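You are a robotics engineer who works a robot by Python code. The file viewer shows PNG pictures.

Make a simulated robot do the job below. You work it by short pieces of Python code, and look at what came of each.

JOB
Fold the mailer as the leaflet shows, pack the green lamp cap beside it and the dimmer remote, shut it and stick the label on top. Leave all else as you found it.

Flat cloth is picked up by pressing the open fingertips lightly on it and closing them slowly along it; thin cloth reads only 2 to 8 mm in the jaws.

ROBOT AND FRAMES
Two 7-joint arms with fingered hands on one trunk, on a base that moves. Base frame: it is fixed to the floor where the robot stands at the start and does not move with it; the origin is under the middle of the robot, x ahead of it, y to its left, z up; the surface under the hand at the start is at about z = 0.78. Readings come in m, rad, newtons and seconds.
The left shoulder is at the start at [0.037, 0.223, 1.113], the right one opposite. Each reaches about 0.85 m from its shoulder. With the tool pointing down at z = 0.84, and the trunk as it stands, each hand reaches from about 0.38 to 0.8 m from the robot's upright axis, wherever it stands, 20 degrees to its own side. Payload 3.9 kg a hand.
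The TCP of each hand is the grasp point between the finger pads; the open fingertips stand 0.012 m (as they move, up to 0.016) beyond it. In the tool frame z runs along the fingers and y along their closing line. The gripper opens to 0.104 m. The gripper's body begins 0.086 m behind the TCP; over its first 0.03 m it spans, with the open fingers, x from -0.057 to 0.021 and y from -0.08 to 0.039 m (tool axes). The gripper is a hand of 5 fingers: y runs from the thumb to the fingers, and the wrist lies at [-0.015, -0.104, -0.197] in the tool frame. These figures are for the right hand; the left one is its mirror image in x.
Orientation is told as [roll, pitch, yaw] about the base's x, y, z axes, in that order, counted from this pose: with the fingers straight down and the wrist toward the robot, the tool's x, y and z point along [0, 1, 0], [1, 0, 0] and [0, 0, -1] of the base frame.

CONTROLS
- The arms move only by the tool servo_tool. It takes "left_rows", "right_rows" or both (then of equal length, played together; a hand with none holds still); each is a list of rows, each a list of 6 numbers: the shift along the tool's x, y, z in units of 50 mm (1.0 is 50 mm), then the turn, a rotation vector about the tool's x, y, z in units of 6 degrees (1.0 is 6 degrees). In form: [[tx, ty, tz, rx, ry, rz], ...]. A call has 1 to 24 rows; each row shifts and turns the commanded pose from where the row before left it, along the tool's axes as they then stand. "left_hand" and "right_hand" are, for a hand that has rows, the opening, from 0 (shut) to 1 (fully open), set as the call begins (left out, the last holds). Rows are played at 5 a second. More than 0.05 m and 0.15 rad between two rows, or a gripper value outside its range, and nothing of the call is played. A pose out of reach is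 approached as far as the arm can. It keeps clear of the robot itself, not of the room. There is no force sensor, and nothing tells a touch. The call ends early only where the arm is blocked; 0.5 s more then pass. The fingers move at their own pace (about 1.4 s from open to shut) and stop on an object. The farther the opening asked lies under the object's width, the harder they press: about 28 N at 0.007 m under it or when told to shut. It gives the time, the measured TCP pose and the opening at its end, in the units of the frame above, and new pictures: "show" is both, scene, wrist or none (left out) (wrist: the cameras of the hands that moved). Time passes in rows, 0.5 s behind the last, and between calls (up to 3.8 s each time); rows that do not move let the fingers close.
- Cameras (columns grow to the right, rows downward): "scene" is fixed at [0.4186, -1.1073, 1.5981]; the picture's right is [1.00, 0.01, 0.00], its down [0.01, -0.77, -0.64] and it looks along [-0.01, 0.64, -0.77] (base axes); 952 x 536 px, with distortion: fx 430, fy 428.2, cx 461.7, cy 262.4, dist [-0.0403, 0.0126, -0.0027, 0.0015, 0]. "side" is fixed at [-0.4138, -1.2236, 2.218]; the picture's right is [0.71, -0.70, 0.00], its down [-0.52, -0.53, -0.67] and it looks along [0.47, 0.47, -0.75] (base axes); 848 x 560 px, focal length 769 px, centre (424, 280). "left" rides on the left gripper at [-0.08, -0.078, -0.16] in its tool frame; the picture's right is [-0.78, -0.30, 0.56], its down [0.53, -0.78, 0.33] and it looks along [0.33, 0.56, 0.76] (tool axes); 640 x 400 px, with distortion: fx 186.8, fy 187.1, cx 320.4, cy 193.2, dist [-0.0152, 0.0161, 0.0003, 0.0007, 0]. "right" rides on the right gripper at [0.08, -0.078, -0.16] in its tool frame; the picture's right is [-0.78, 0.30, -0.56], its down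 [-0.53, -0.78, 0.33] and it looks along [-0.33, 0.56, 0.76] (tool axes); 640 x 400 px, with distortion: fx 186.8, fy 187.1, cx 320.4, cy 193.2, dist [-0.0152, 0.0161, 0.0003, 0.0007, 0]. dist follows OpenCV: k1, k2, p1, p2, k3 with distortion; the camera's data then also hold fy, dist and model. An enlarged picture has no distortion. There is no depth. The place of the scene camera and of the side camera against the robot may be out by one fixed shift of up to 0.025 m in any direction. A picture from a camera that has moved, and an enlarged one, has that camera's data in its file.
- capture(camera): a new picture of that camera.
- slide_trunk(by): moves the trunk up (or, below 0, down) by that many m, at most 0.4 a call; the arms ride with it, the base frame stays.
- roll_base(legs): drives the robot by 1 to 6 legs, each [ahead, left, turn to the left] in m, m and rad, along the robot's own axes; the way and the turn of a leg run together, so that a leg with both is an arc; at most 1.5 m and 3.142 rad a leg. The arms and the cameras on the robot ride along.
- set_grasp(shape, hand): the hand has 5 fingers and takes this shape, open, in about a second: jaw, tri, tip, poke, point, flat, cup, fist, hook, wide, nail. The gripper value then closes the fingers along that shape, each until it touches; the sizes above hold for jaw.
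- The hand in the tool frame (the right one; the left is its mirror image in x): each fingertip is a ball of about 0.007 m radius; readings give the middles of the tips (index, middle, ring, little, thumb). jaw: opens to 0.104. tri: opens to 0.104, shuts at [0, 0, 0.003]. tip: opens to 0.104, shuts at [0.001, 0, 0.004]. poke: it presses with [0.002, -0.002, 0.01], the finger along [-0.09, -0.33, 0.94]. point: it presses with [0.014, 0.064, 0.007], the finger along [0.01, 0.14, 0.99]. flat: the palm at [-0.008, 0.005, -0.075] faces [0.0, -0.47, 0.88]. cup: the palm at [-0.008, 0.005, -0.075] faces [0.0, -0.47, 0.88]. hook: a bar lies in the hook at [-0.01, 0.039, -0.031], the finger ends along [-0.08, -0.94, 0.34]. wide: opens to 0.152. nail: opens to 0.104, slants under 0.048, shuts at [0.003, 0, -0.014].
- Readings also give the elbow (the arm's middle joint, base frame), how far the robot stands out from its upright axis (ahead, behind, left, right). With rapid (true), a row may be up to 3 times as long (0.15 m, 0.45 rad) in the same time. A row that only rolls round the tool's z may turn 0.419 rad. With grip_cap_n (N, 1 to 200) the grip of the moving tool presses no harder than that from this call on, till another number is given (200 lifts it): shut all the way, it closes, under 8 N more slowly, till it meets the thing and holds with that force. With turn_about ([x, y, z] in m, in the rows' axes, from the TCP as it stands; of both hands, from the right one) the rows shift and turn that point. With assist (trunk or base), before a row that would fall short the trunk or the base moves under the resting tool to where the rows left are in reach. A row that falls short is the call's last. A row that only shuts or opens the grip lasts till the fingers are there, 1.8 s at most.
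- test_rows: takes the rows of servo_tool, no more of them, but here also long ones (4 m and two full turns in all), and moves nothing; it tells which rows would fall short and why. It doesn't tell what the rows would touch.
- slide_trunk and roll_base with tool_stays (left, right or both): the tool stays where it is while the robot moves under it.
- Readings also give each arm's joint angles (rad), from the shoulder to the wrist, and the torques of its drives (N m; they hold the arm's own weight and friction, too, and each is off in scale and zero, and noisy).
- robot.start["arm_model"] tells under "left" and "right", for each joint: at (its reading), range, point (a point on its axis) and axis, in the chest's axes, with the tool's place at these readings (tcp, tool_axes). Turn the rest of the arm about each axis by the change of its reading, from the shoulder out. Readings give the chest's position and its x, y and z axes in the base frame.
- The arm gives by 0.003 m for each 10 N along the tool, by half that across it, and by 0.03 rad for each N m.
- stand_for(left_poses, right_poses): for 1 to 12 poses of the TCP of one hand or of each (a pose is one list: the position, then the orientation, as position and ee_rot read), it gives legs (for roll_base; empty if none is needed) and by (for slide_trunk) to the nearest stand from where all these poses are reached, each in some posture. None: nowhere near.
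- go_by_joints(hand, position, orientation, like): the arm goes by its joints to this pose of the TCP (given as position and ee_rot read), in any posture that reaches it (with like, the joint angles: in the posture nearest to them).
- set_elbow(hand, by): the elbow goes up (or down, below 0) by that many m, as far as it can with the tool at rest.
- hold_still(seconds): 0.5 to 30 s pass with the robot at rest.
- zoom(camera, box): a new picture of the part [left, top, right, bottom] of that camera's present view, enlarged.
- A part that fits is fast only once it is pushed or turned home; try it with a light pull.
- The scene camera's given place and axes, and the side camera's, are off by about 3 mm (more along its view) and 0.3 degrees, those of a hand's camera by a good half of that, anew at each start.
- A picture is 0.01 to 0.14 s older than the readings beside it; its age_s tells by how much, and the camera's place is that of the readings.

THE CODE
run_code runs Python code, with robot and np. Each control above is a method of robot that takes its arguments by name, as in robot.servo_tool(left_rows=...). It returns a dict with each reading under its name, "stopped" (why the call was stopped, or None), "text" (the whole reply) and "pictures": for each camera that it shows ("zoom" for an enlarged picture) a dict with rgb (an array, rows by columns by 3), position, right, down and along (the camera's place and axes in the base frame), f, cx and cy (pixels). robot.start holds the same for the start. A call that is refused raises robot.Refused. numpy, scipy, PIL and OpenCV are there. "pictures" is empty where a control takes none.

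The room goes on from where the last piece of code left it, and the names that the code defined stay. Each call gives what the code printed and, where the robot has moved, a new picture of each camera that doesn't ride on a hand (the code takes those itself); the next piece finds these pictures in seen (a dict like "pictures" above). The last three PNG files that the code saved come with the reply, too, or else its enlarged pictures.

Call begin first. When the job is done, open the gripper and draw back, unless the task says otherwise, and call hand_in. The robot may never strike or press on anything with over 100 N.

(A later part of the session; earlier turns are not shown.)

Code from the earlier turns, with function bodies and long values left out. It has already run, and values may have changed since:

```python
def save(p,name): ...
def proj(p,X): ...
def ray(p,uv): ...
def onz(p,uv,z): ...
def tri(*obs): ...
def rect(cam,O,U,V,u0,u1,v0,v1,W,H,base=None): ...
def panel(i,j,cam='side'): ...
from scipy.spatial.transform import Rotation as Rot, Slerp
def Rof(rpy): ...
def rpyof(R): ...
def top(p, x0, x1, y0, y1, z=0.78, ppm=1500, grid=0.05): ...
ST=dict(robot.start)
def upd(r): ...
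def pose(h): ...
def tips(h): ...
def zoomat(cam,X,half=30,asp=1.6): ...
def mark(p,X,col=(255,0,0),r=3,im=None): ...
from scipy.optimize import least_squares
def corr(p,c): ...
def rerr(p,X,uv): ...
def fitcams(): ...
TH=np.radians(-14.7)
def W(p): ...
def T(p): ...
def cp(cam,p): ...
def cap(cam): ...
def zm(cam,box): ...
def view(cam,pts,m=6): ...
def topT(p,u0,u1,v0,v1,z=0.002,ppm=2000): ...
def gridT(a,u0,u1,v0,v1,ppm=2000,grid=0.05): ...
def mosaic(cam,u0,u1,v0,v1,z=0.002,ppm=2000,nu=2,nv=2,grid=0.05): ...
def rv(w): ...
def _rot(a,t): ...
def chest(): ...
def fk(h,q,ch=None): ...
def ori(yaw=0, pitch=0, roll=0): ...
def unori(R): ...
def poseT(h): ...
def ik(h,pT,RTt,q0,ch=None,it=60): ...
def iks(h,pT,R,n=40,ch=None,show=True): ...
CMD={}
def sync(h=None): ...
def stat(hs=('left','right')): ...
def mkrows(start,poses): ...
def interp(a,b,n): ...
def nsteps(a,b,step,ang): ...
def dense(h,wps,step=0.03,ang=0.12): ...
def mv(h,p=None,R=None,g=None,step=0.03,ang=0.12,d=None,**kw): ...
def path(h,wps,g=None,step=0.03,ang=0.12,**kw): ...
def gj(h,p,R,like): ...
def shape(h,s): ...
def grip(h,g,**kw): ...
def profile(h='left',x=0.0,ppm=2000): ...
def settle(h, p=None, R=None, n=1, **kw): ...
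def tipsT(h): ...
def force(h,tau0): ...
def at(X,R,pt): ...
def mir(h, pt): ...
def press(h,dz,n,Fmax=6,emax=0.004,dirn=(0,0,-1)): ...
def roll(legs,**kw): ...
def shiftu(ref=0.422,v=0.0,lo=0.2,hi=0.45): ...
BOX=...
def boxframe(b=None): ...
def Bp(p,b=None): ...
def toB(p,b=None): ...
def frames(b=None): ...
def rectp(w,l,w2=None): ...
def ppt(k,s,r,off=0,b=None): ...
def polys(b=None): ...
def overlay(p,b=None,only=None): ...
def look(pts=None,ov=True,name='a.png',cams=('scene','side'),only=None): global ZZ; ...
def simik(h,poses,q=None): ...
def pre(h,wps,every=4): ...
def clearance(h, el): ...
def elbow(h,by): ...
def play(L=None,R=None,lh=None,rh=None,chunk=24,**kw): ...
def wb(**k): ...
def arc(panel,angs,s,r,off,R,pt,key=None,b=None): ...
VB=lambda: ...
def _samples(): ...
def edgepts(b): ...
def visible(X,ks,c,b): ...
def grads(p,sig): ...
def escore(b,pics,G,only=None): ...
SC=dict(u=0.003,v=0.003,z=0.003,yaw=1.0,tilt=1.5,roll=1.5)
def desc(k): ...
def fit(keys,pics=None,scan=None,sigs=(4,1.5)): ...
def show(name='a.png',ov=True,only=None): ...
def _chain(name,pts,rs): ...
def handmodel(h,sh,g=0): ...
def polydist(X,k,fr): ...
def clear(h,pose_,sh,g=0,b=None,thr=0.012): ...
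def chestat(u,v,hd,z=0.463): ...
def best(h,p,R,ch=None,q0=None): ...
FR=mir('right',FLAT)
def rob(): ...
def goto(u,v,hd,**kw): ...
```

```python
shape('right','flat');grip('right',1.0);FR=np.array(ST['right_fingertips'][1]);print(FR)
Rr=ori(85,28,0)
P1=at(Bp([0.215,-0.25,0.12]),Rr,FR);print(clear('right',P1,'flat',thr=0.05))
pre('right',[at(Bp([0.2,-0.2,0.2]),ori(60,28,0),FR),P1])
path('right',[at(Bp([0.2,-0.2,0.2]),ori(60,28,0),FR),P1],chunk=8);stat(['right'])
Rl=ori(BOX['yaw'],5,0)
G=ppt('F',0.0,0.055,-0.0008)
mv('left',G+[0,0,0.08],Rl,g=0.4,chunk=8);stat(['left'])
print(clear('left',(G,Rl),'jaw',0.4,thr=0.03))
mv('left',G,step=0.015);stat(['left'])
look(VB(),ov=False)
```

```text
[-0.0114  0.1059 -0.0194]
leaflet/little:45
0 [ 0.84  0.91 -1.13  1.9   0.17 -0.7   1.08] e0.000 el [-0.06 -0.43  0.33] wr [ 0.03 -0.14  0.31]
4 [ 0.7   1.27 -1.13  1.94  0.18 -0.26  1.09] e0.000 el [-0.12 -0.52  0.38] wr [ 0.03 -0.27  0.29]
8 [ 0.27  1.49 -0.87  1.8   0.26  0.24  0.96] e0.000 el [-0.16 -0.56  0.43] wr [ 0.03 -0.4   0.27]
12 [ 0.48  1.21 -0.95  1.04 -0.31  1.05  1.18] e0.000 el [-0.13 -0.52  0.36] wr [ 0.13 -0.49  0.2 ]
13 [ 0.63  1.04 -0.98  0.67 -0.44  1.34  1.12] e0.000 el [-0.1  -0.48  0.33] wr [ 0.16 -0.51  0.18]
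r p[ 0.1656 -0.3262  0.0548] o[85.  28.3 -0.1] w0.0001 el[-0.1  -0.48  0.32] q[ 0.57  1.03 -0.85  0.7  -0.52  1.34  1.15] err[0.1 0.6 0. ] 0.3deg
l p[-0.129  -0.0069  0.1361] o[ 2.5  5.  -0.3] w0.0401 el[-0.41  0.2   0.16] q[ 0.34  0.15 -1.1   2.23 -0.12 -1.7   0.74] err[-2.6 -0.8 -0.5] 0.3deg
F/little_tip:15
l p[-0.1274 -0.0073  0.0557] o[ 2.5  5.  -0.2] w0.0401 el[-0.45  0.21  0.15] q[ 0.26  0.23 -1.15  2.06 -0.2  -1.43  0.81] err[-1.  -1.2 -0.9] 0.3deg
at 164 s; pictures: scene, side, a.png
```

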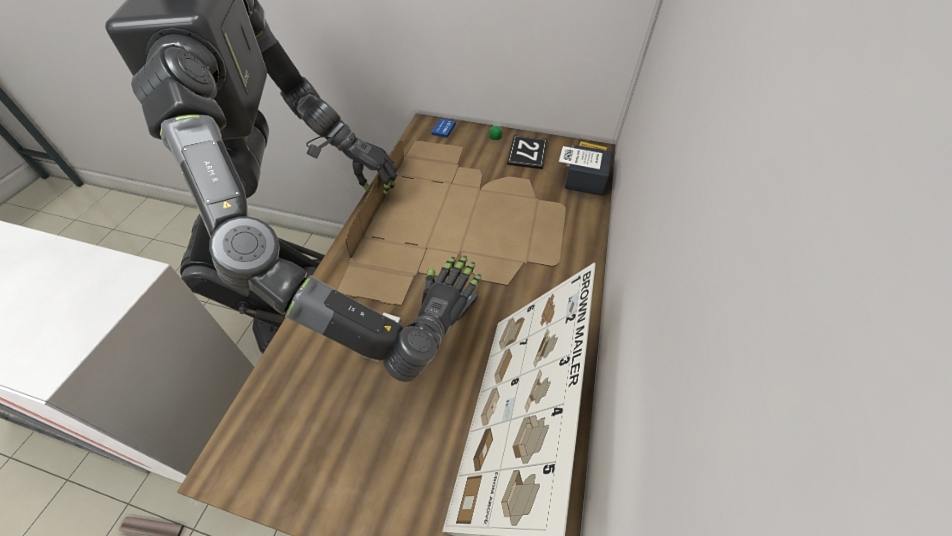

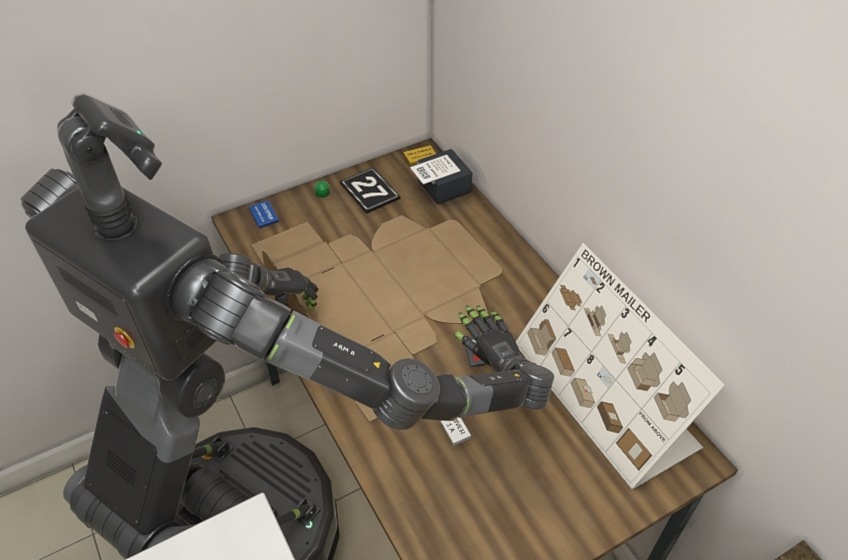

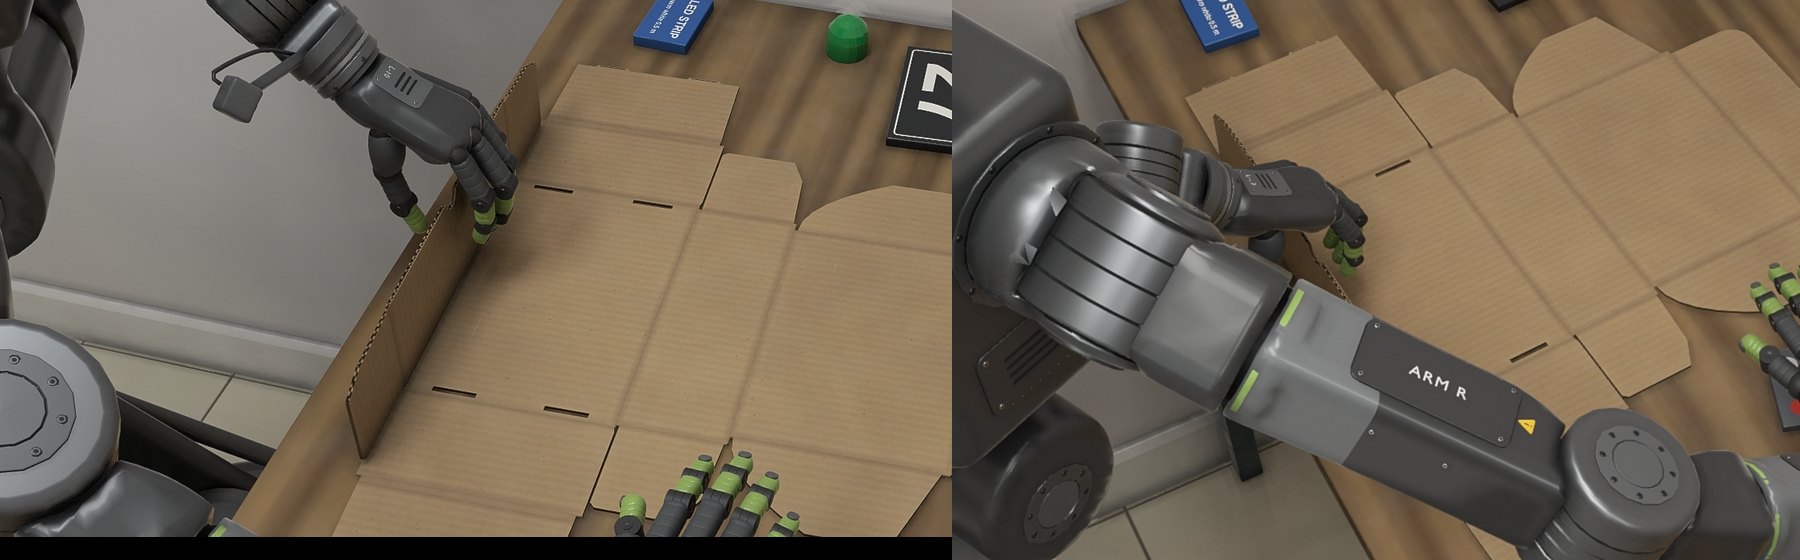

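```python
grip('left',0.0,grip_cap_n=18);stat(['left']);print(ST['left_fingertips'])
G0=CMD['left']
def rotabout(pose_,c,axis,deg):
    Q=rv(np.array(axis,float)/np.linalg.norm(axis)*np.radians(deg));return (np.array(c)+Q@(pose_[0]-np.array(c)),Q@pose_[1])
P=(G0[0]+[-0.025,0,0.11],ori(BOX['yaw'],2,-6))
print(P[1][:,0])
mv('left',*P,step=0.012);stat(['left'])
look([Bp([u,v,z]) for u in(-0.13,0.42) for v in(-0.32,0.32) for z in(0,0.16)],ov=False)
```

```text
l p[-0.1275 -0.0071  0.0557] o[ 2.4  5.  -0.1] w0.0000 el[-0.45  0.21  0.15] q[ 0.26  0.23 -1.15  2.06 -0.2  -1.43  0.81] err[-1.1 -1.  -0.9] 0.1deg
[[-0.0085, 0.0023, 0.0044], [0.0103, 0.0028, 0.003], [0.027, 0.0035, 0.0006], [0.0419, 0.003, -0.0122], [-0.0022, -0.0102, 0.003]]
[-0.0368  0.9938 -0.1045]
l p[-0.1537 -0.0064  0.166 ] o[ 2.6  2.3 -5.9] w0.0000 el[-0.41  0.21  0.16] q[ 0.35  0.16 -1.03  2.35  0.01 -1.8   0.76] err[-2.3 -0.3 -0.6] 0.4deg
at 168 s; pictures: scene, side, a.png
```

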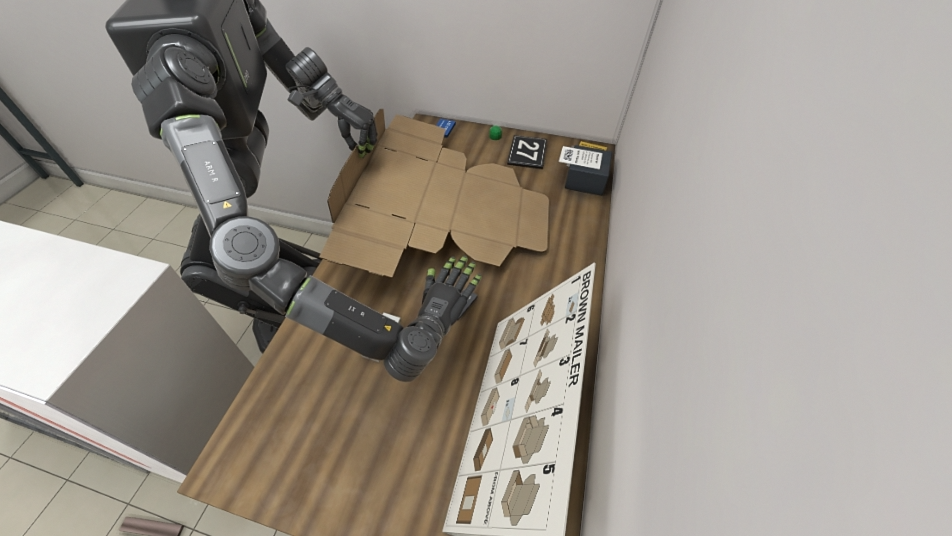

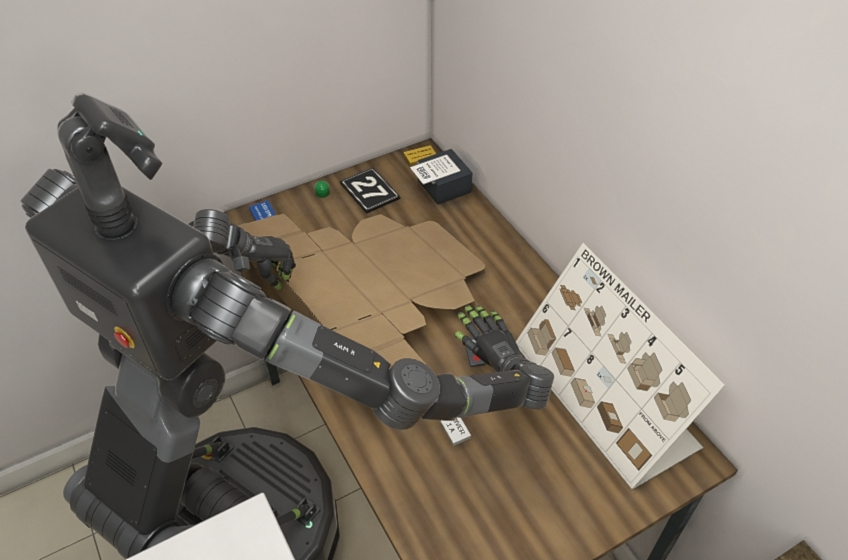

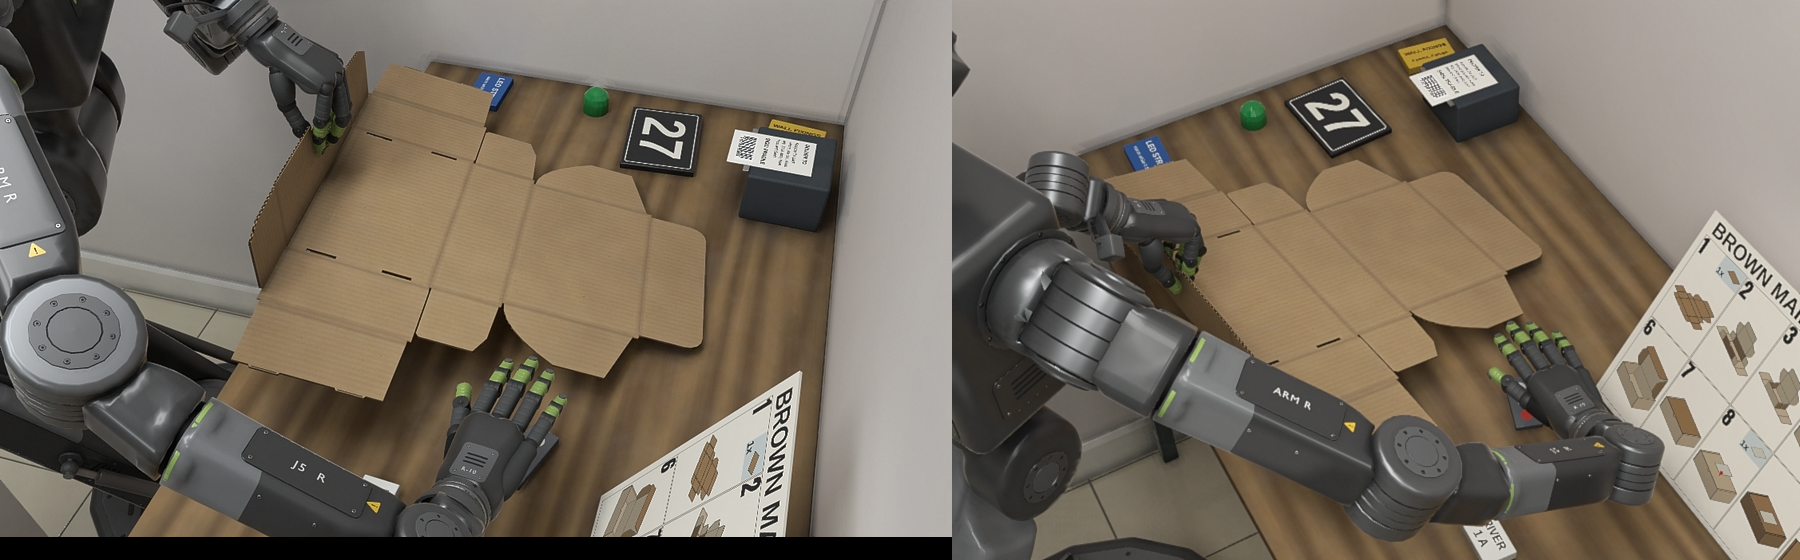

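```python
def tr2(a,b,off=952):
    X,e=tri((ZZ['scene'],a),(ZZ['side'],(b[0]-off,b[1])));return np.r_[T(X),e[0]].round(4)
for a,b in [((552,363),(1491,329)),((603,377),(1523,314)),((418,337),(1400,374)),((472,350),(1436,357)),((503,304),(1412,315)),((640,337),(1507,272)),((577,165),(1359,161)),((430,288),(1358,335))]: print(tr2(a,b))
```

```text
[ 0.1897 -0.1849  0.0611  0.0015]
[ 0.2475 -0.1741  0.0444  0.0001]
[ 0.0412 -0.2081  0.086   0.0012]
[ 0.1    -0.1966  0.0699  0.0007]
[ 0.1111 -0.1133  0.0627  0.0019]
[ 0.2756 -0.0897  0.0306  0.0004]
[0.1518 0.107  0.1251 0.0102]
[ 0.0261 -0.1245  0.0807  0.0006]
at 168 s; pictures: none, as the robot has not moved
```

```python
BOX0=dict(BOX)
def fitpts(items,keys):
    # items: (panel,s,r,XT)
    x0=np.array([BOX[k] for k in keys],float)
    f=lambda x:np.r_[np.concatenate([ppt(k,s,r,0,wb(**dict(zip(keys,x))))-np.array(X) for k,s,r,X in items])*1000,(x-x0)/np.array([SC.get(k,3.0) for k in keys])*0.05]
    s=least_squares(f,x0);BOX.update({k:float(v) for k,v in zip(keys,s.x)});print({k:round(BOX[k],3) for k in keys},np.abs(s.fun).max().round(1))
fitpts([('dR',0.073,0.079,[0.1897,-0.1849,0.0611]),('dR',0.134,0.079,[0.2475,-0.1741,0.0444]),('eBR',0.005,0.082,[0.0412,-0.2081,0.086]),('eBR',0.069,0.082,[0.1,-0.1966,0.0699]),('B',-0.125,0.0885,[0.1111,-0.1133,0.0627]),('lid',-0.12,0.168,[0.2756,-0.0897,0.0306]),('base',-0.1325,0.173,[0.0261,-0.1245,0.0807]),('F',0,0.055,[-0.153,-0.0064,0.166])],['u','v','z','yaw','tilt','roll','B'])
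fit(['u','v','z','yaw','tilt','roll','B','lid','F','oR','oL'])
show()
Rr=ori(92,26,0)
for v in(-0.23,-0.18,-0.13,-0.08,-0.05):
    print(v,clear('right',at([0.115,v,0.022],Rr,FR),'flat',thr=0.02))
pre('right',[at([0.115,-0.23,0.1],Rr,FR),at([0.115,-0.23,0.022],Rr,FR),at([0.115,-0.05,0.022],Rr,FR)],2)
```

```text
{'u': -0.074, 'v': -0.004, 'z': 0.092, 'yaw': 5.582, 'tilt': 11.586, 'roll': -3.394, 'B': 0.66} 6.4
fit {'u': -0.0746, 'v': -0.003, 'z': 0.0903, 'yaw': 5.6, 'tilt': 12.7, 'roll': -3.2, 'B': 2.9, 'lid': -1.1, 'F': 88.0, 'oR': 1.8, 'oL': 0.2} 745
-0.23 driver/thumb:4 remote/little_tip:6 table/thumb:11
-0.18 remote/little:9 table/thumb:11
-0.13 table/thumb:11 remote/palm:16
-0.08 iR/cam:3 dR/little:7 eBR/palm:7 table/thumb:11 remote/wrist:16 lid/ring:19
-0.05 dR/palm:-3 iR/cam:-1 eBR/palm:3 lid/ring:10 table/thumb:11 B/middle:12 remote/wrist:16
0 [ 0.53  1.06 -0.86  0.78 -0.52  1.32  1.14] e0.000 el [-0.11 -0.49  0.32] wr [ 0.15 -0.51  0.18]
2 [ 0.42  1.12 -0.86  0.95 -0.5   1.26  1.1 ] e0.000 el [-0.13 -0.51  0.33] wr [ 0.13 -0.5   0.17]
4 [ 0.47  0.96 -0.88  0.69 -0.55  1.34  0.99] e0.000 el [-0.12 -0.47  0.29] wr [ 0.13 -0.5   0.12]
6 [ 0.5   0.87 -0.9   0.61 -0.57  1.32  0.97] e0.000 el [-0.11 -0.45  0.27] wr [ 0.13 -0.47  0.09]
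8 [ 0.49  0.86 -0.92  0.79 -0.59  1.15  1.06] e0.000 el [-0.11 -0.44  0.27] wr [ 0.13 -0.41  0.09]
10 [ 0.52  0.8  -0.95  0.88 -0.64  1.02  1.14] e0.000 el [-0.11 -0.43  0.26] wr [ 0.13 -0.35  0.09]
11 [ 0.55  0.77 -0.97  0.91 -0.66  0.97  1.18] e0.000 el [-0.1  -0.42  0.26] wr [ 0.13 -0.32  0.09]
at 168 s; pictures: a.png
```

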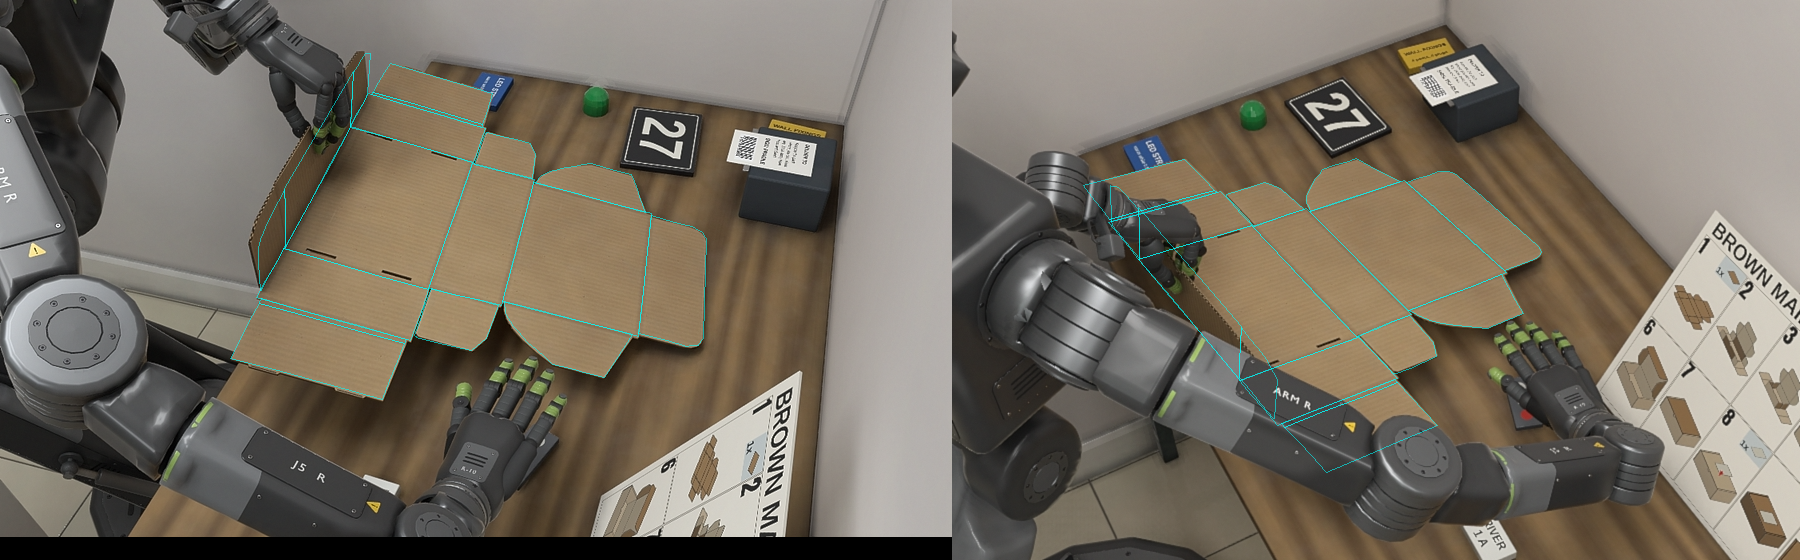

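```python
Rr=ori(94,26,0)
wp=[at([0.135,-0.225,0.1],Rr,FR),at([0.135,-0.22,0.032],Rr,FR),at([0.135,-0.15,0.03],Rr,FR),at([0.135,-0.10,0.024],Rr,FR),at([0.135,-0.07,0.022],Rr,FR)]
for w in wp: print(clear('right',w,'flat',thr=0.015))
path('right',wp,step=0.015);stat(['right'])
mv('left',G0[0]+[-0.025,0,0.003],ori(BOX0['yaw'],8,0),step=0.012);stat(['left'])
grip('left',0.35)
look([Bp([u,v,z],BOX0) for u in(-0.13,0.42) for v in(-0.32,0.32) for z in(0,0.12)],ov=False)
BOX.update(u=-0.066,v=-0.003,z=0.015,yaw=3,tilt=-9,roll=0,B=0,lid=0,F=91,oR=0,oL=0)
fit(['u','v','z','yaw','tilt','roll','B','lid'],sigs=(8,4,1.5));show()
```

```text
remote/ring_tip:14
dR/little_tip:13
dR/little:3 remote/wrist:12 table/thumb:13
dR/palm:-4 iR/cam:9 remote/wrist:10 table/thumb:11 lid/ring:13 eBR/palm:13
r p[ 0.1302 -0.3088 -0.0296] o[94.2 26.2 -0.3] w0.0001 el[-0.07 -0.38  0.28] q[ 0.73  0.7  -1.01  0.1  -0.61  1.61  0.84] err[   0.5 -151.5   12.3] 0.4deg
l p[-0.1522 -0.0069  0.0588] o[2.4 8.1 0. ] w0.0000 el[-0.47  0.23  0.15] q[ 0.21  0.3  -1.21  2.14 -0.3  -1.41  0.87] err[-0.8 -0.8 -0.8] 0.1deg
fit {'u': -0.0671, 'v': 0.0054, 'z': -0.0011, 'yaw': 7.7, 'tilt': -1.7, 'roll': 0.2, 'B': 1.3, 'lid': -3.1} 659
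at 174 s; pictures: scene, side, a.png
```

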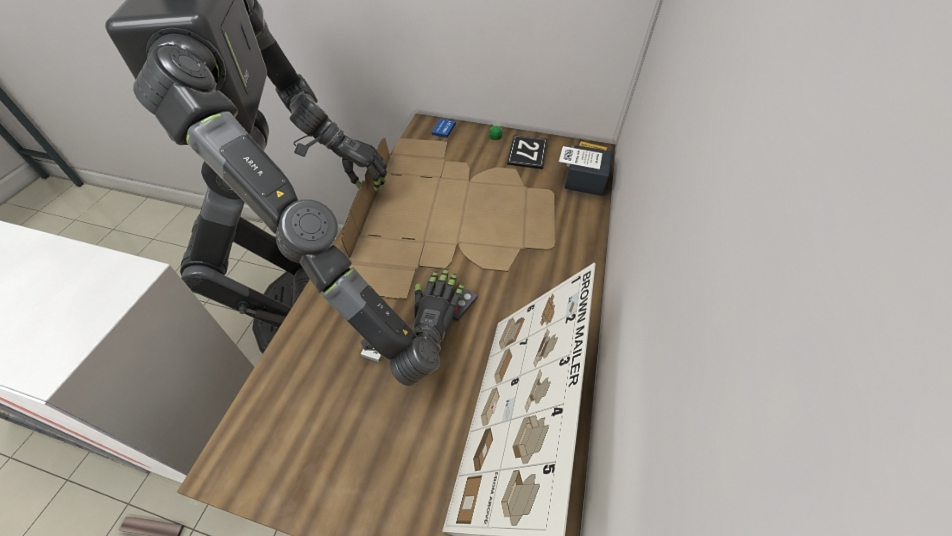

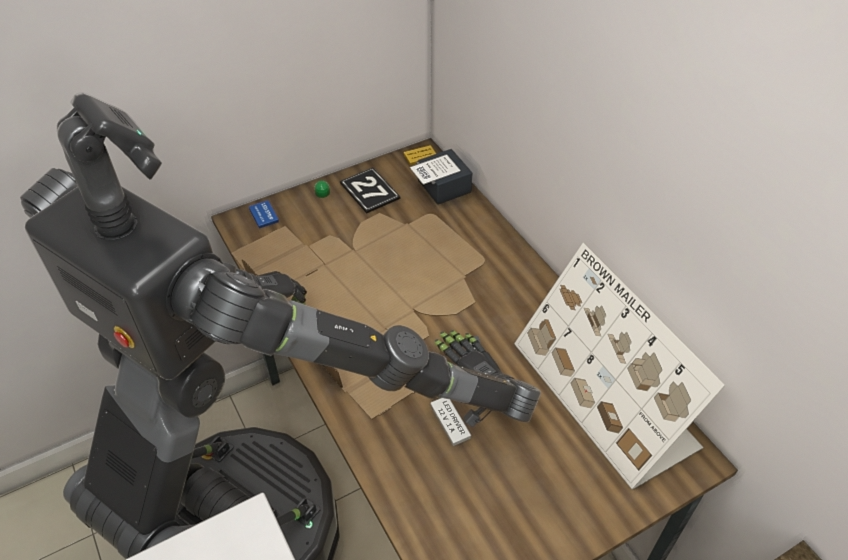

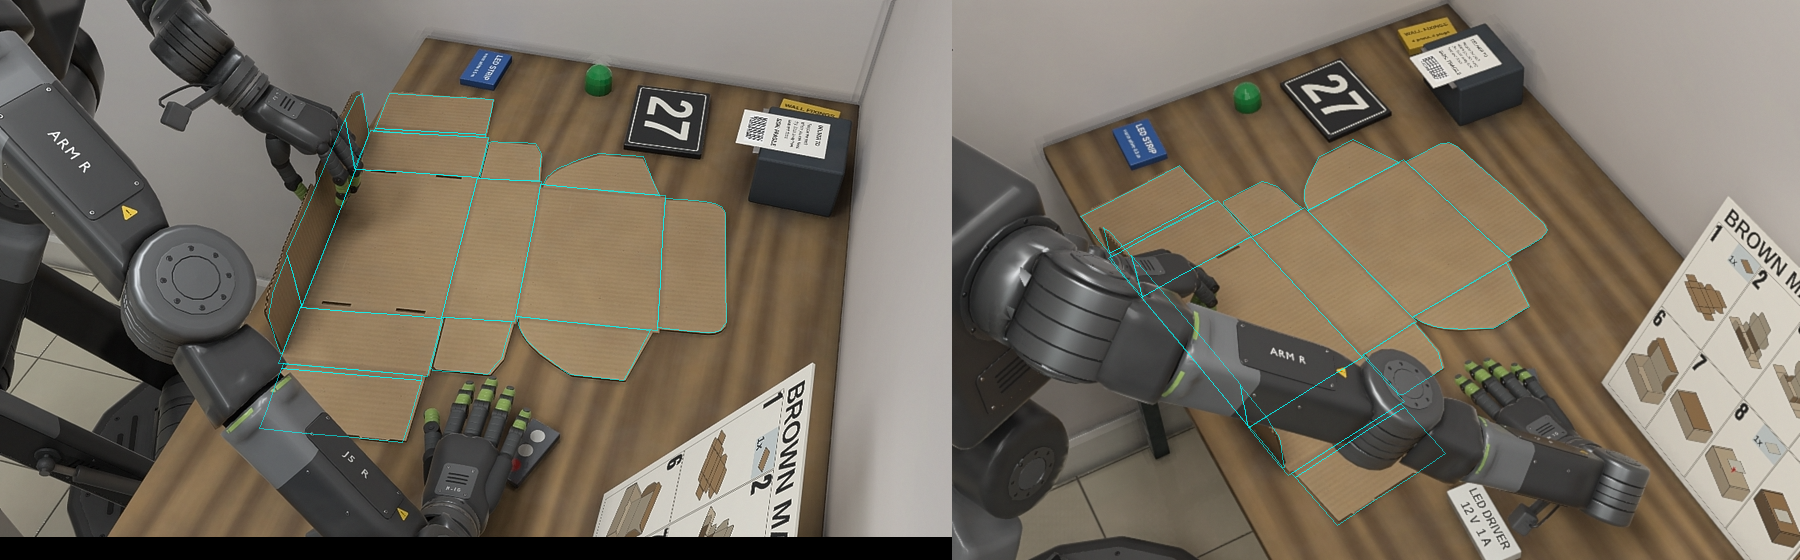

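```python
LAST={}
def _play(L=None,R=None,lh=None,rh=None,**kw):
    P={k:list(v) for k,v in(('left',L),('right',R)) if v}
    a=dict(kw)
    for k in P:
        a[k+'_rows']=mkrows(CMD[k],P[k]);g={'left':lh,'right':rh}[k]
        if g is not None: a[k+'_hand']=g
    r=upd(robot.servo_tool(**a));LAST['r']=r
    for k in P: CMD[k]=P[k][-1]
    bad=[k for k in P if np.linalg.norm(poseT(k)[0]-CMD[k][0])>0.02]
    extra=[l for l in r['text'].split('\n') if l.split(':')[0] not in robot.start or l.startswith('stopped')]
    if extra: print('NOTE',extra)
    if r['stopped'] or bad or any('short' in l for l in extra):
        print('STOPPED',r['stopped']);stat(list(P));[sync(k) for k in P];raise RuntimeError('stopped')
    return r
def trunk(by,**kw):
    r=upd(robot.slide_trunk(by=by,**kw));print(r['stopped'],T(r['chest position']).round(3),r['trunk travel left (down, up)'])
    if kw.get('tool_stays')!='both': sync()
sync('right');mv('right',d=[-0.01,0,0.05]);stat(['right'])
trunk(-0.07,tool_stays='both');stat()
Rr=ori(88,26,0)
pre('right',[at([0.125,-0.225,0.032],Rr,FR),at([0.125,-0.07,0.022],Rr,FR)],2)
pre('left',[([-0.15,-0.007,0.166],ori(-4,5,-6))],2)
```

```text
NOTE ["right joints allow a turn about the tool's z of: [4.712, -6.283]"]
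r p[ 0.1176 -0.3074  0.0197] o[94.2 26.  -0.3] w0.0001 el[-0.12 -0.48  0.31] q[ 0.49  1.02 -0.85  0.8  -0.59  1.34  1.08] err[-2.2  3.1 -0.2] 0.0deg
None [-0.439 -0.092  0.397] [-0.292, 0.099]
l p[-0.1531 -0.0062  0.0609] o[ 2.4  8.2 -0. ] w0.0365 el[-0.44  0.22  0.08] q[ 0.29  0.21 -1.18  2.32 -0.26 -1.66  0.77] err[-1.7 -0.1  1.3] 0.2deg
r p[ 0.1175 -0.3069  0.0203] o[94.3 26.  -0.3] w0.0001 el[-0.12 -0.52  0.28] q[ 0.45  1.23 -0.79  1.12 -0.53  1.25  1.22] err[-2.2  3.6  0.4] 0.1deg
0 [ 0.4   1.19 -0.79  1.07 -0.5   1.21  1.17] e0.000 el [-0.13 -0.52  0.27] wr [ 0.13 -0.49  0.13]
2 [ 0.36  1.15 -0.8   1.11 -0.49  1.09  1.16] e0.000 el [-0.13 -0.52  0.26] wr [ 0.12 -0.47  0.1 ]
4 [ 0.41  1.1  -0.83  1.2  -0.55  0.97  1.24] e0.000 el [-0.13 -0.5   0.25] wr [ 0.12 -0.41  0.09]
6 [ 0.47  1.03 -0.88  1.25 -0.62  0.86  1.33] e0.000 el [-0.12 -0.49  0.24] wr [ 0.12 -0.36  0.09]
7 [ 0.5   1.   -0.9   1.27 -0.66  0.82  1.37] e0.000 el [-0.11 -0.48  0.23] wr [ 0.12 -0.34  0.09]
0 [ 0.33  0.18 -1.13  2.36 -0.17 -1.73  0.72] e0.000 el [-0.42  0.21  0.09] wr [-0.28  0.01  0.27]
2 [ 0.42  0.09 -1.01  2.43  0.02 -1.89  0.65] e0.000 el [-0.38  0.19  0.1 ] wr [-0.27  0.03  0.32]
3 [ 0.47  0.03 -0.93  2.45  0.11 -1.98  0.62] e0.000 el [-0.36  0.18  0.1 ] wr [-0.27  0.04  0.35]
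at 178 s; pictures: scene, side
```

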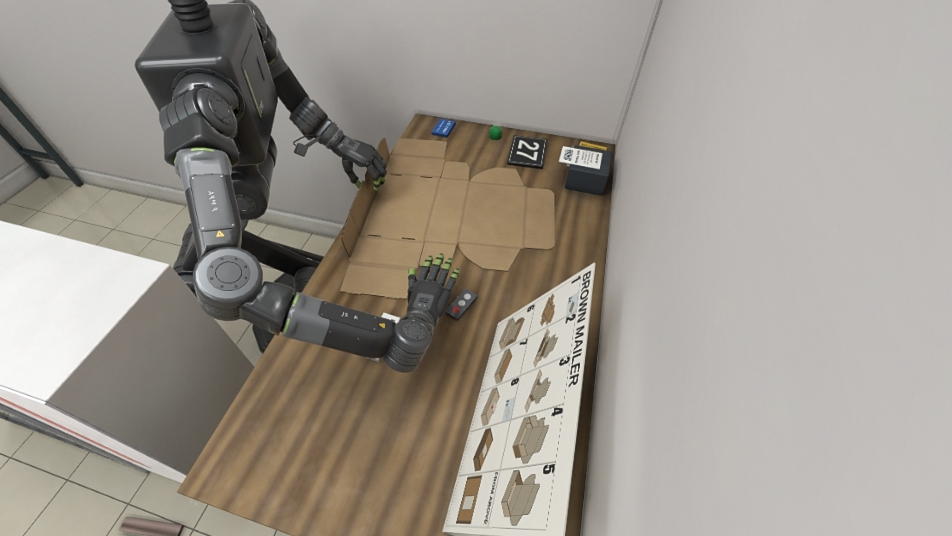

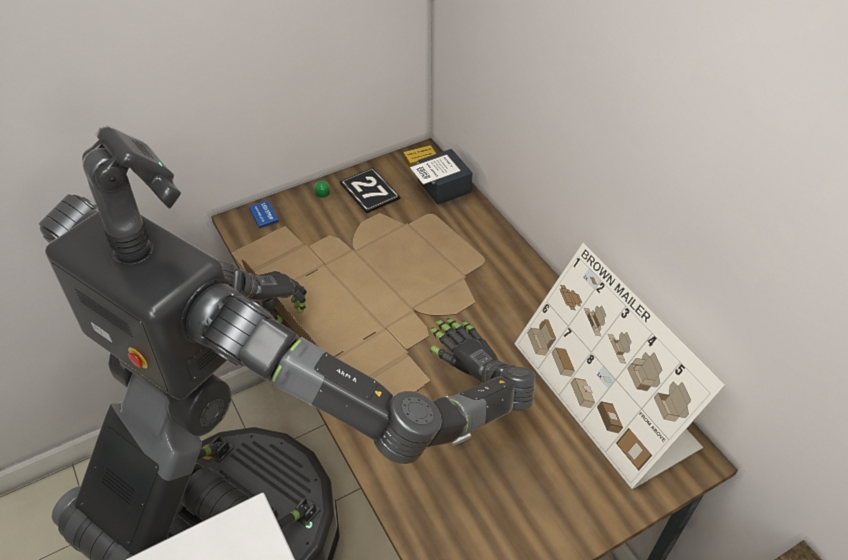

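```python
_p0=_play
def _play(L=None,R=None,lh=None,rh=None,**kw):
    P={k:list(v) for k,v in(('left',L),('right',R)) if v}
    a=dict(kw)
    for k in P:
        a[k+'_rows']=mkrows(CMD[k],P[k]);g={'left':lh,'right':rh}[k]
        if g is not None: a[k+'_hand']=g
    r=upd(robot.servo_tool(**a));LAST['r']=r
    for k in P: CMD[k]=P[k][-1]
    bad=[k for k in P if np.linalg.norm(poseT(k)[0]-CMD[k][0])>0.02]
    extra=[l for l in r['text'].split('\n') if l.split(':')[0] not in robot.start and 'joints allow' not in l]
    if extra: print('NOTE',extra)
    if r['stopped'] or bad or any('short' in l for l in extra):
        print('STOPPED',r['stopped']);stat(list(P));[sync(k) for k in P];raise RuntimeError('stopped')
    return r
mv('right',*at([0.13,-0.265,0.07],Rr,FR))
elbow('left',0.08)
grip('left',0.0,grip_cap_n=18)
mv('left',[-0.145,-0.007,0.165],ori(-3,5,-7),step=0.012);stat(['left'])
BOX.update(u=-0.066,v=-0.003,z=0.09,yaw=0.5,tilt=12.7,roll=-3.5,B=3,lid=-1,F=76,oR=0,oL=0)
look([Bp([u,v,z],BOX0) for u in(-0.13,0.42) for v in(-0.32,0.32) for z in(0,0.16)],ov=False)
fit(['u','v','z','yaw','tilt','roll','B','F'],sigs=(8,4,1.5));show()
for v in(-0.23,-0.18,-0.13,-0.07):
    print(v,clear('right',at([0.135,v,0.026],Rr,FR),'flat',thr=0.015))
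```

```text
None
l p[-0.1524 -0.0061  0.0596] o[2.3 8.3 0.1] w0.0369 el[-0.33  0.3   0.16] q[ 0.79  0.3  -1.58  2.32 -0.   -1.74  1.3 ] err[-1.  0. -0.] 0.3deg
l p[-0.1467 -0.0068  0.1648] o[-2.7  5.1 -6.9] w0.0002 el[-0.3  0.3  0.2] q[ 0.93  0.27 -1.25  2.45  0.44 -1.82  1.21] err[-1.7  0.2 -0.2] 0.3deg
fit {'u': -0.0731, 'v': 0.0052, 'z': 0.0855, 'yaw': 11.3, 'tilt': 13.1, 'roll': -1.5, 'B': 3.6, 'F': 56.3} 817
-0.23 remote/ring_tip:8 table/thumb:15
-0.18 remote/little:12 table/thumb:15
-0.13 eBR/index:14 table/thumb:15
-0.07 iR/cam:-13 eBR/palm:-5 dR/little:1 lid/middle:13 table/thumb:15
at 185 s; pictures: scene, side, a.png
```

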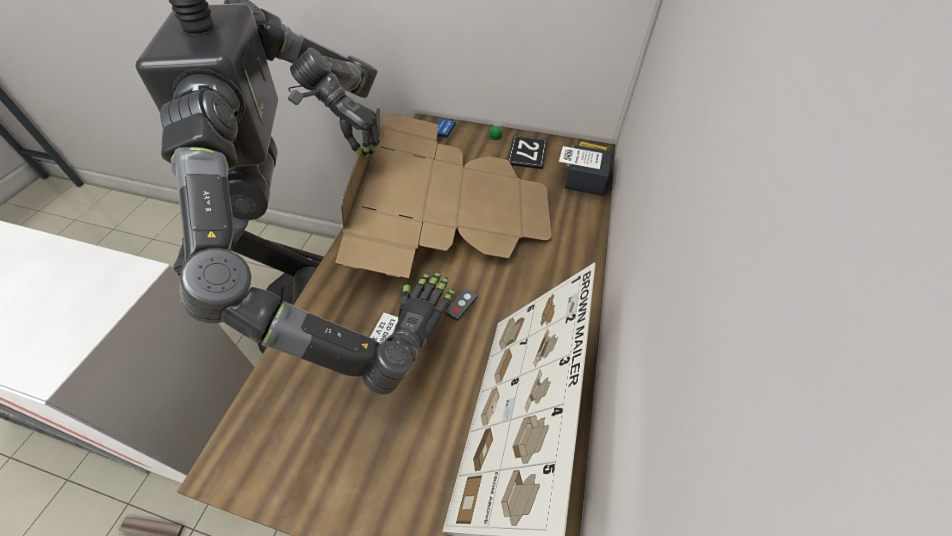

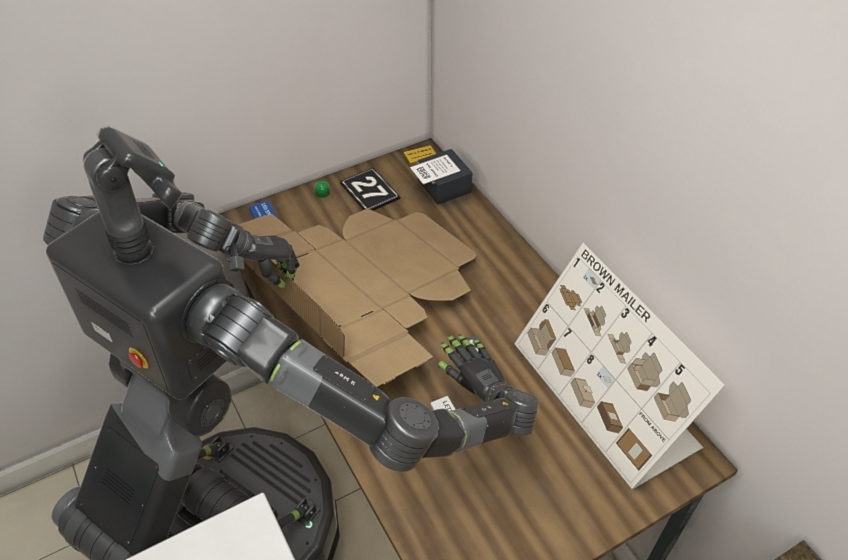

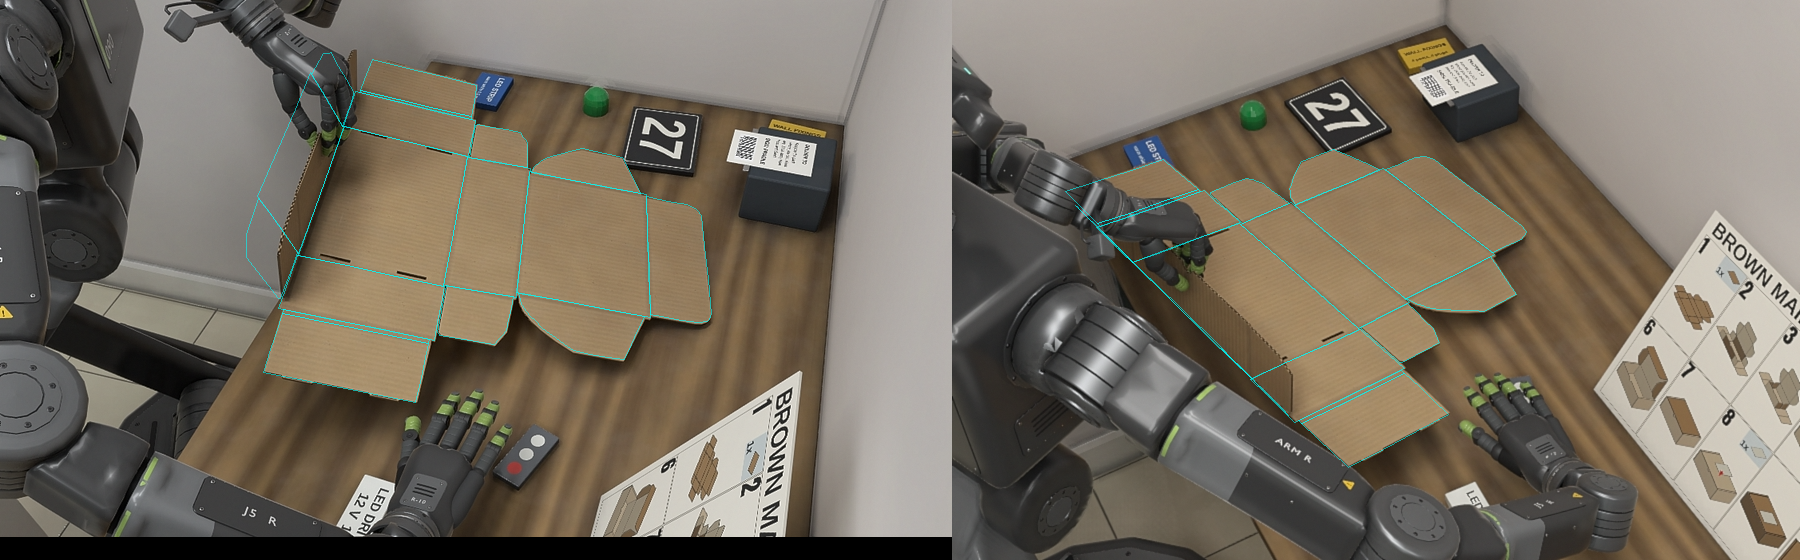

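```python
def Bq(p):  # planar box frame, z above table
    return np.array([BOX['u'],BOX['v'],0])+Rot.from_euler('z',BOX['yaw'],degrees=True).apply(np.array(p,float))
BOX['F']=85
for yw,ub in((95,0.205),(100,0.205),(102,0.195)):
    Rr=ori(yw,27,0)
    wp=[at(Bq([ub-0.01,-0.25,0.05]),Rr,FR),at(Bq([ub-0.005,-0.22,0.03]),Rr,FR),at(Bq([ub,-0.15,0.026]),Rr,FR),at(Bq([ub,-0.085,0.02]),Rr,FR)]
    print(yw,ub,[clear('right',w,'flat',thr=0.012) for w in wp])
    pre('right',wp,5)
```

```text
95 0.205 ['', 'remote/thumb:6', 'dR/little:2 remote/thumb:4', 'iR/cam:-10 dR/little:-8 eBR/palm:4 remote/wrist:5 table/thumb:7 lid/ring:7']
0 [ 0.46  1.16 -0.78  0.94 -0.53  1.31  1.17] e0.000 el [-0.12 -0.51  0.27] wr [ 0.15 -0.51  0.13]
5 [ 0.68  0.89 -0.86  0.74 -0.71  1.33  1.19] e0.000 el [-0.08 -0.44  0.23] wr [ 0.19 -0.42  0.09]
10 [ 0.67  0.81 -0.91  0.98 -0.77  1.06  1.34] e0.000 el [-0.08 -0.42  0.21] wr [ 0.17 -0.3   0.08]
100 0.205 ['leaflet/wrist_tip:8', 'remote/thumb:4 leaflet/wrist_tip:9', 'dR/little:-0 remote/thumb:1', 'dR/palm:-12 remote/wrist:5 lid/ring:6 table/thumb:7 iR/cam:8 eBR/palm:12']
0 [ 0.5   1.14 -0.79  0.89 -0.56  1.36  1.17] e0.000 el [-0.12 -0.5   0.26] wr [ 0.16 -0.51  0.13]
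5 [ 0.81  0.78 -0.89  0.49 -0.79  1.51  1.11] e0.000 el [-0.06 -0.4   0.23] wr [ 0.21 -0.41  0.09]
10 [ 0.74  0.74 -0.91  0.81 -0.81  1.21  1.29] e0.000 el [-0.07 -0.39  0.21] wr [ 0.19 -0.3   0.08]
102 0.195 ['leaflet/wrist_tip:9', 'remote/thumb:4 leaflet/wrist_tip:10', 'dR/little:1 remote/thumb:2', 'dR/little:-10 remote/wrist:5 iR/cam:6 table/thumb:7 eBR/palm:7 lid/ring:7']
0 [ 0.5   1.14 -0.79  0.89 -0.57  1.37  1.16] e0.000 el [-0.12 -0.51  0.26] wr [ 0.15 -0.51  0.13]
5 [ 0.8   0.79 -0.9   0.5  -0.79  1.53  1.09] e0.000 el [-0.06 -0.4   0.23] wr [ 0.21 -0.41  0.09]
10 [ 0.74  0.74 -0.92  0.82 -0.82  1.24  1.27] e0.000 el [-0.07 -0.39  0.21] wr [ 0.19 -0.3   0.08]
at 185 s; pictures: none, as the robot has not moved
```

```python
Rr=ori(97,26,0);ub=0.2
wp=[at(Bq([ub-0.015,-0.25,0.05]),Rr,FR),at(Bq([ub-0.008,-0.22,0.032]),Rr,FR),at(Bq([ub,-0.15,0.029]),Rr,FR),at(Bq([ub,-0.095,0.026]),Rr,FR)]
print([clear('right',w,'flat',thr=0.012) for w in wp])
path('right',wp,step=0.012,chunk=8);stat(['right'])
look([Bp([u,v,z],BOX0) for u in(-0.13,0.42) for v in(-0.32,0.32) for z in(0,0.16)],ov=False)
```

```text
['', 'remote/thumb:11', 'dR/little:-1 remote/thumb:9 eBR/index:11', 'dR/little:-10 iR/cam:-9 eBR/index:1 lid/ring:4 B/index:11']
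r p[ 0.1399 -0.1332 -0.0357] o[96.7 25.8  0.2] w0.0001 el[-0.07 -0.43  0.22] q[ 0.68  0.85 -0.93  1.02 -0.78  1.08  1.37] err[-1.   3.1  2.2] 0.3deg
at 191 s; pictures: scene, side, a.png
```

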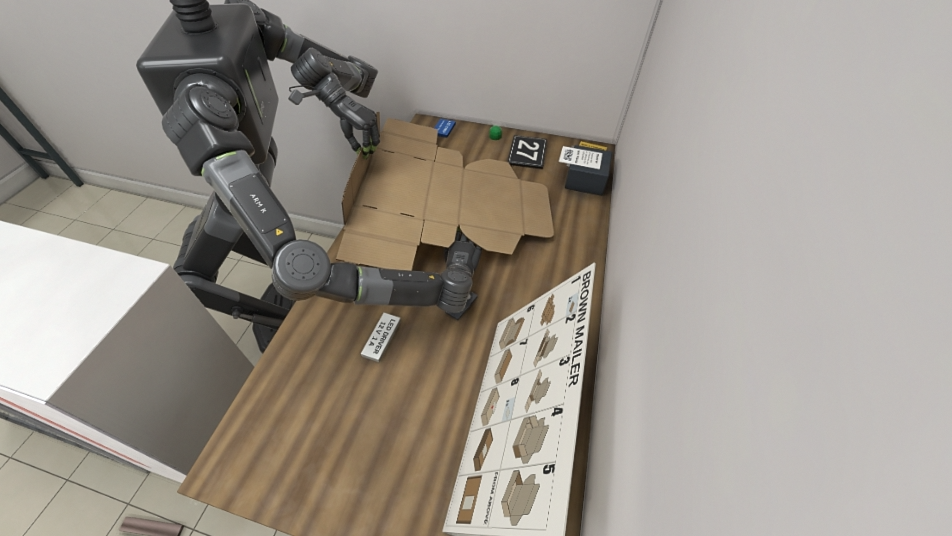

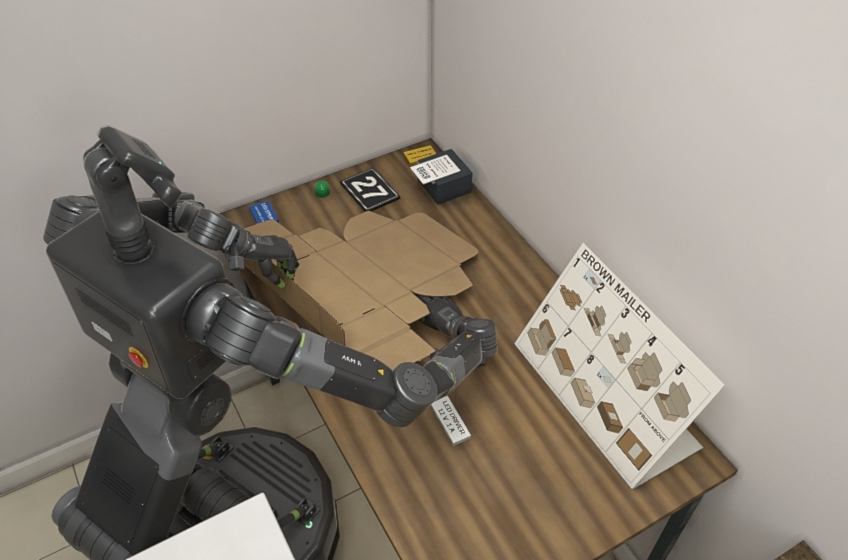

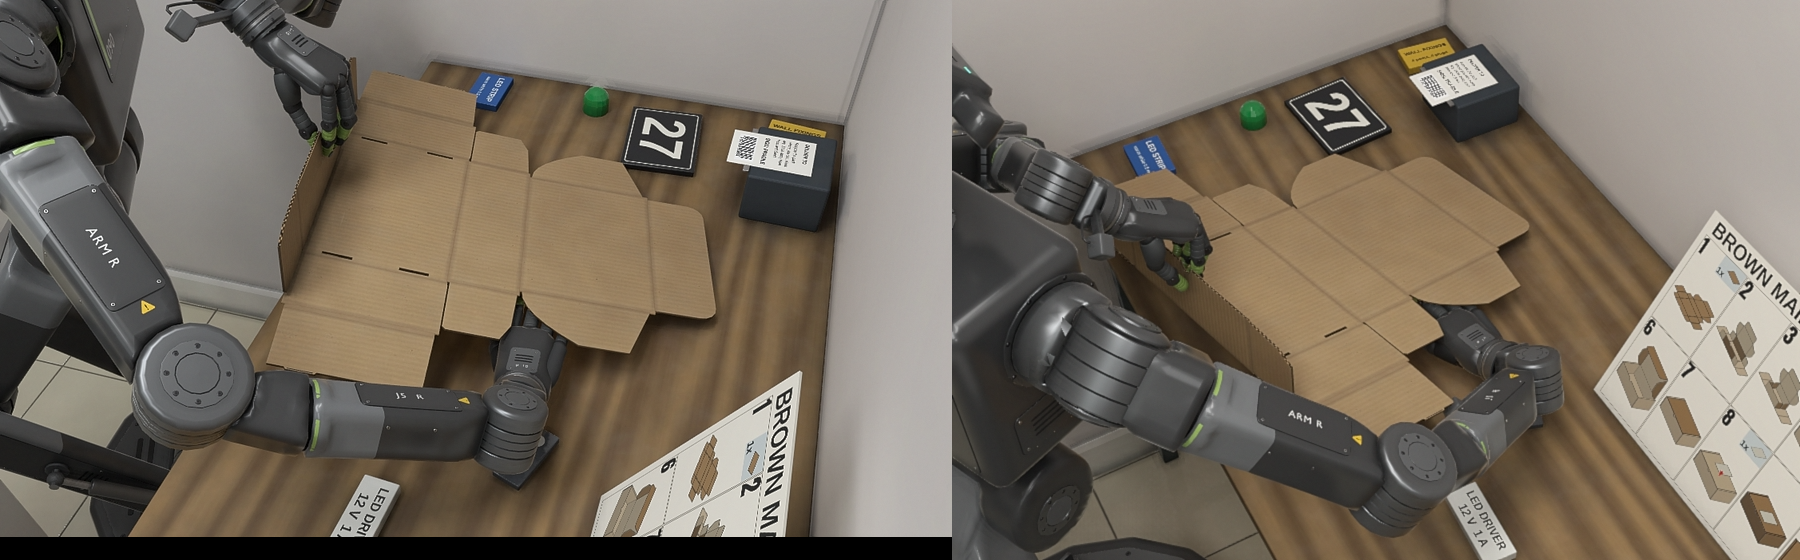

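```python
mv('left',[-0.145,-0.002,0.11],ori(0,7,-3),step=0.012)
look([Bp([u,v,z],BOX0) for u in(-0.13,0.42) for v in(-0.32,0.32) for z in(0,0.16)],ov=False)
z=cap('right');save(z,'b.png')
```

```text
at 192 s; pictures: scene, side, a.png, b.png
```

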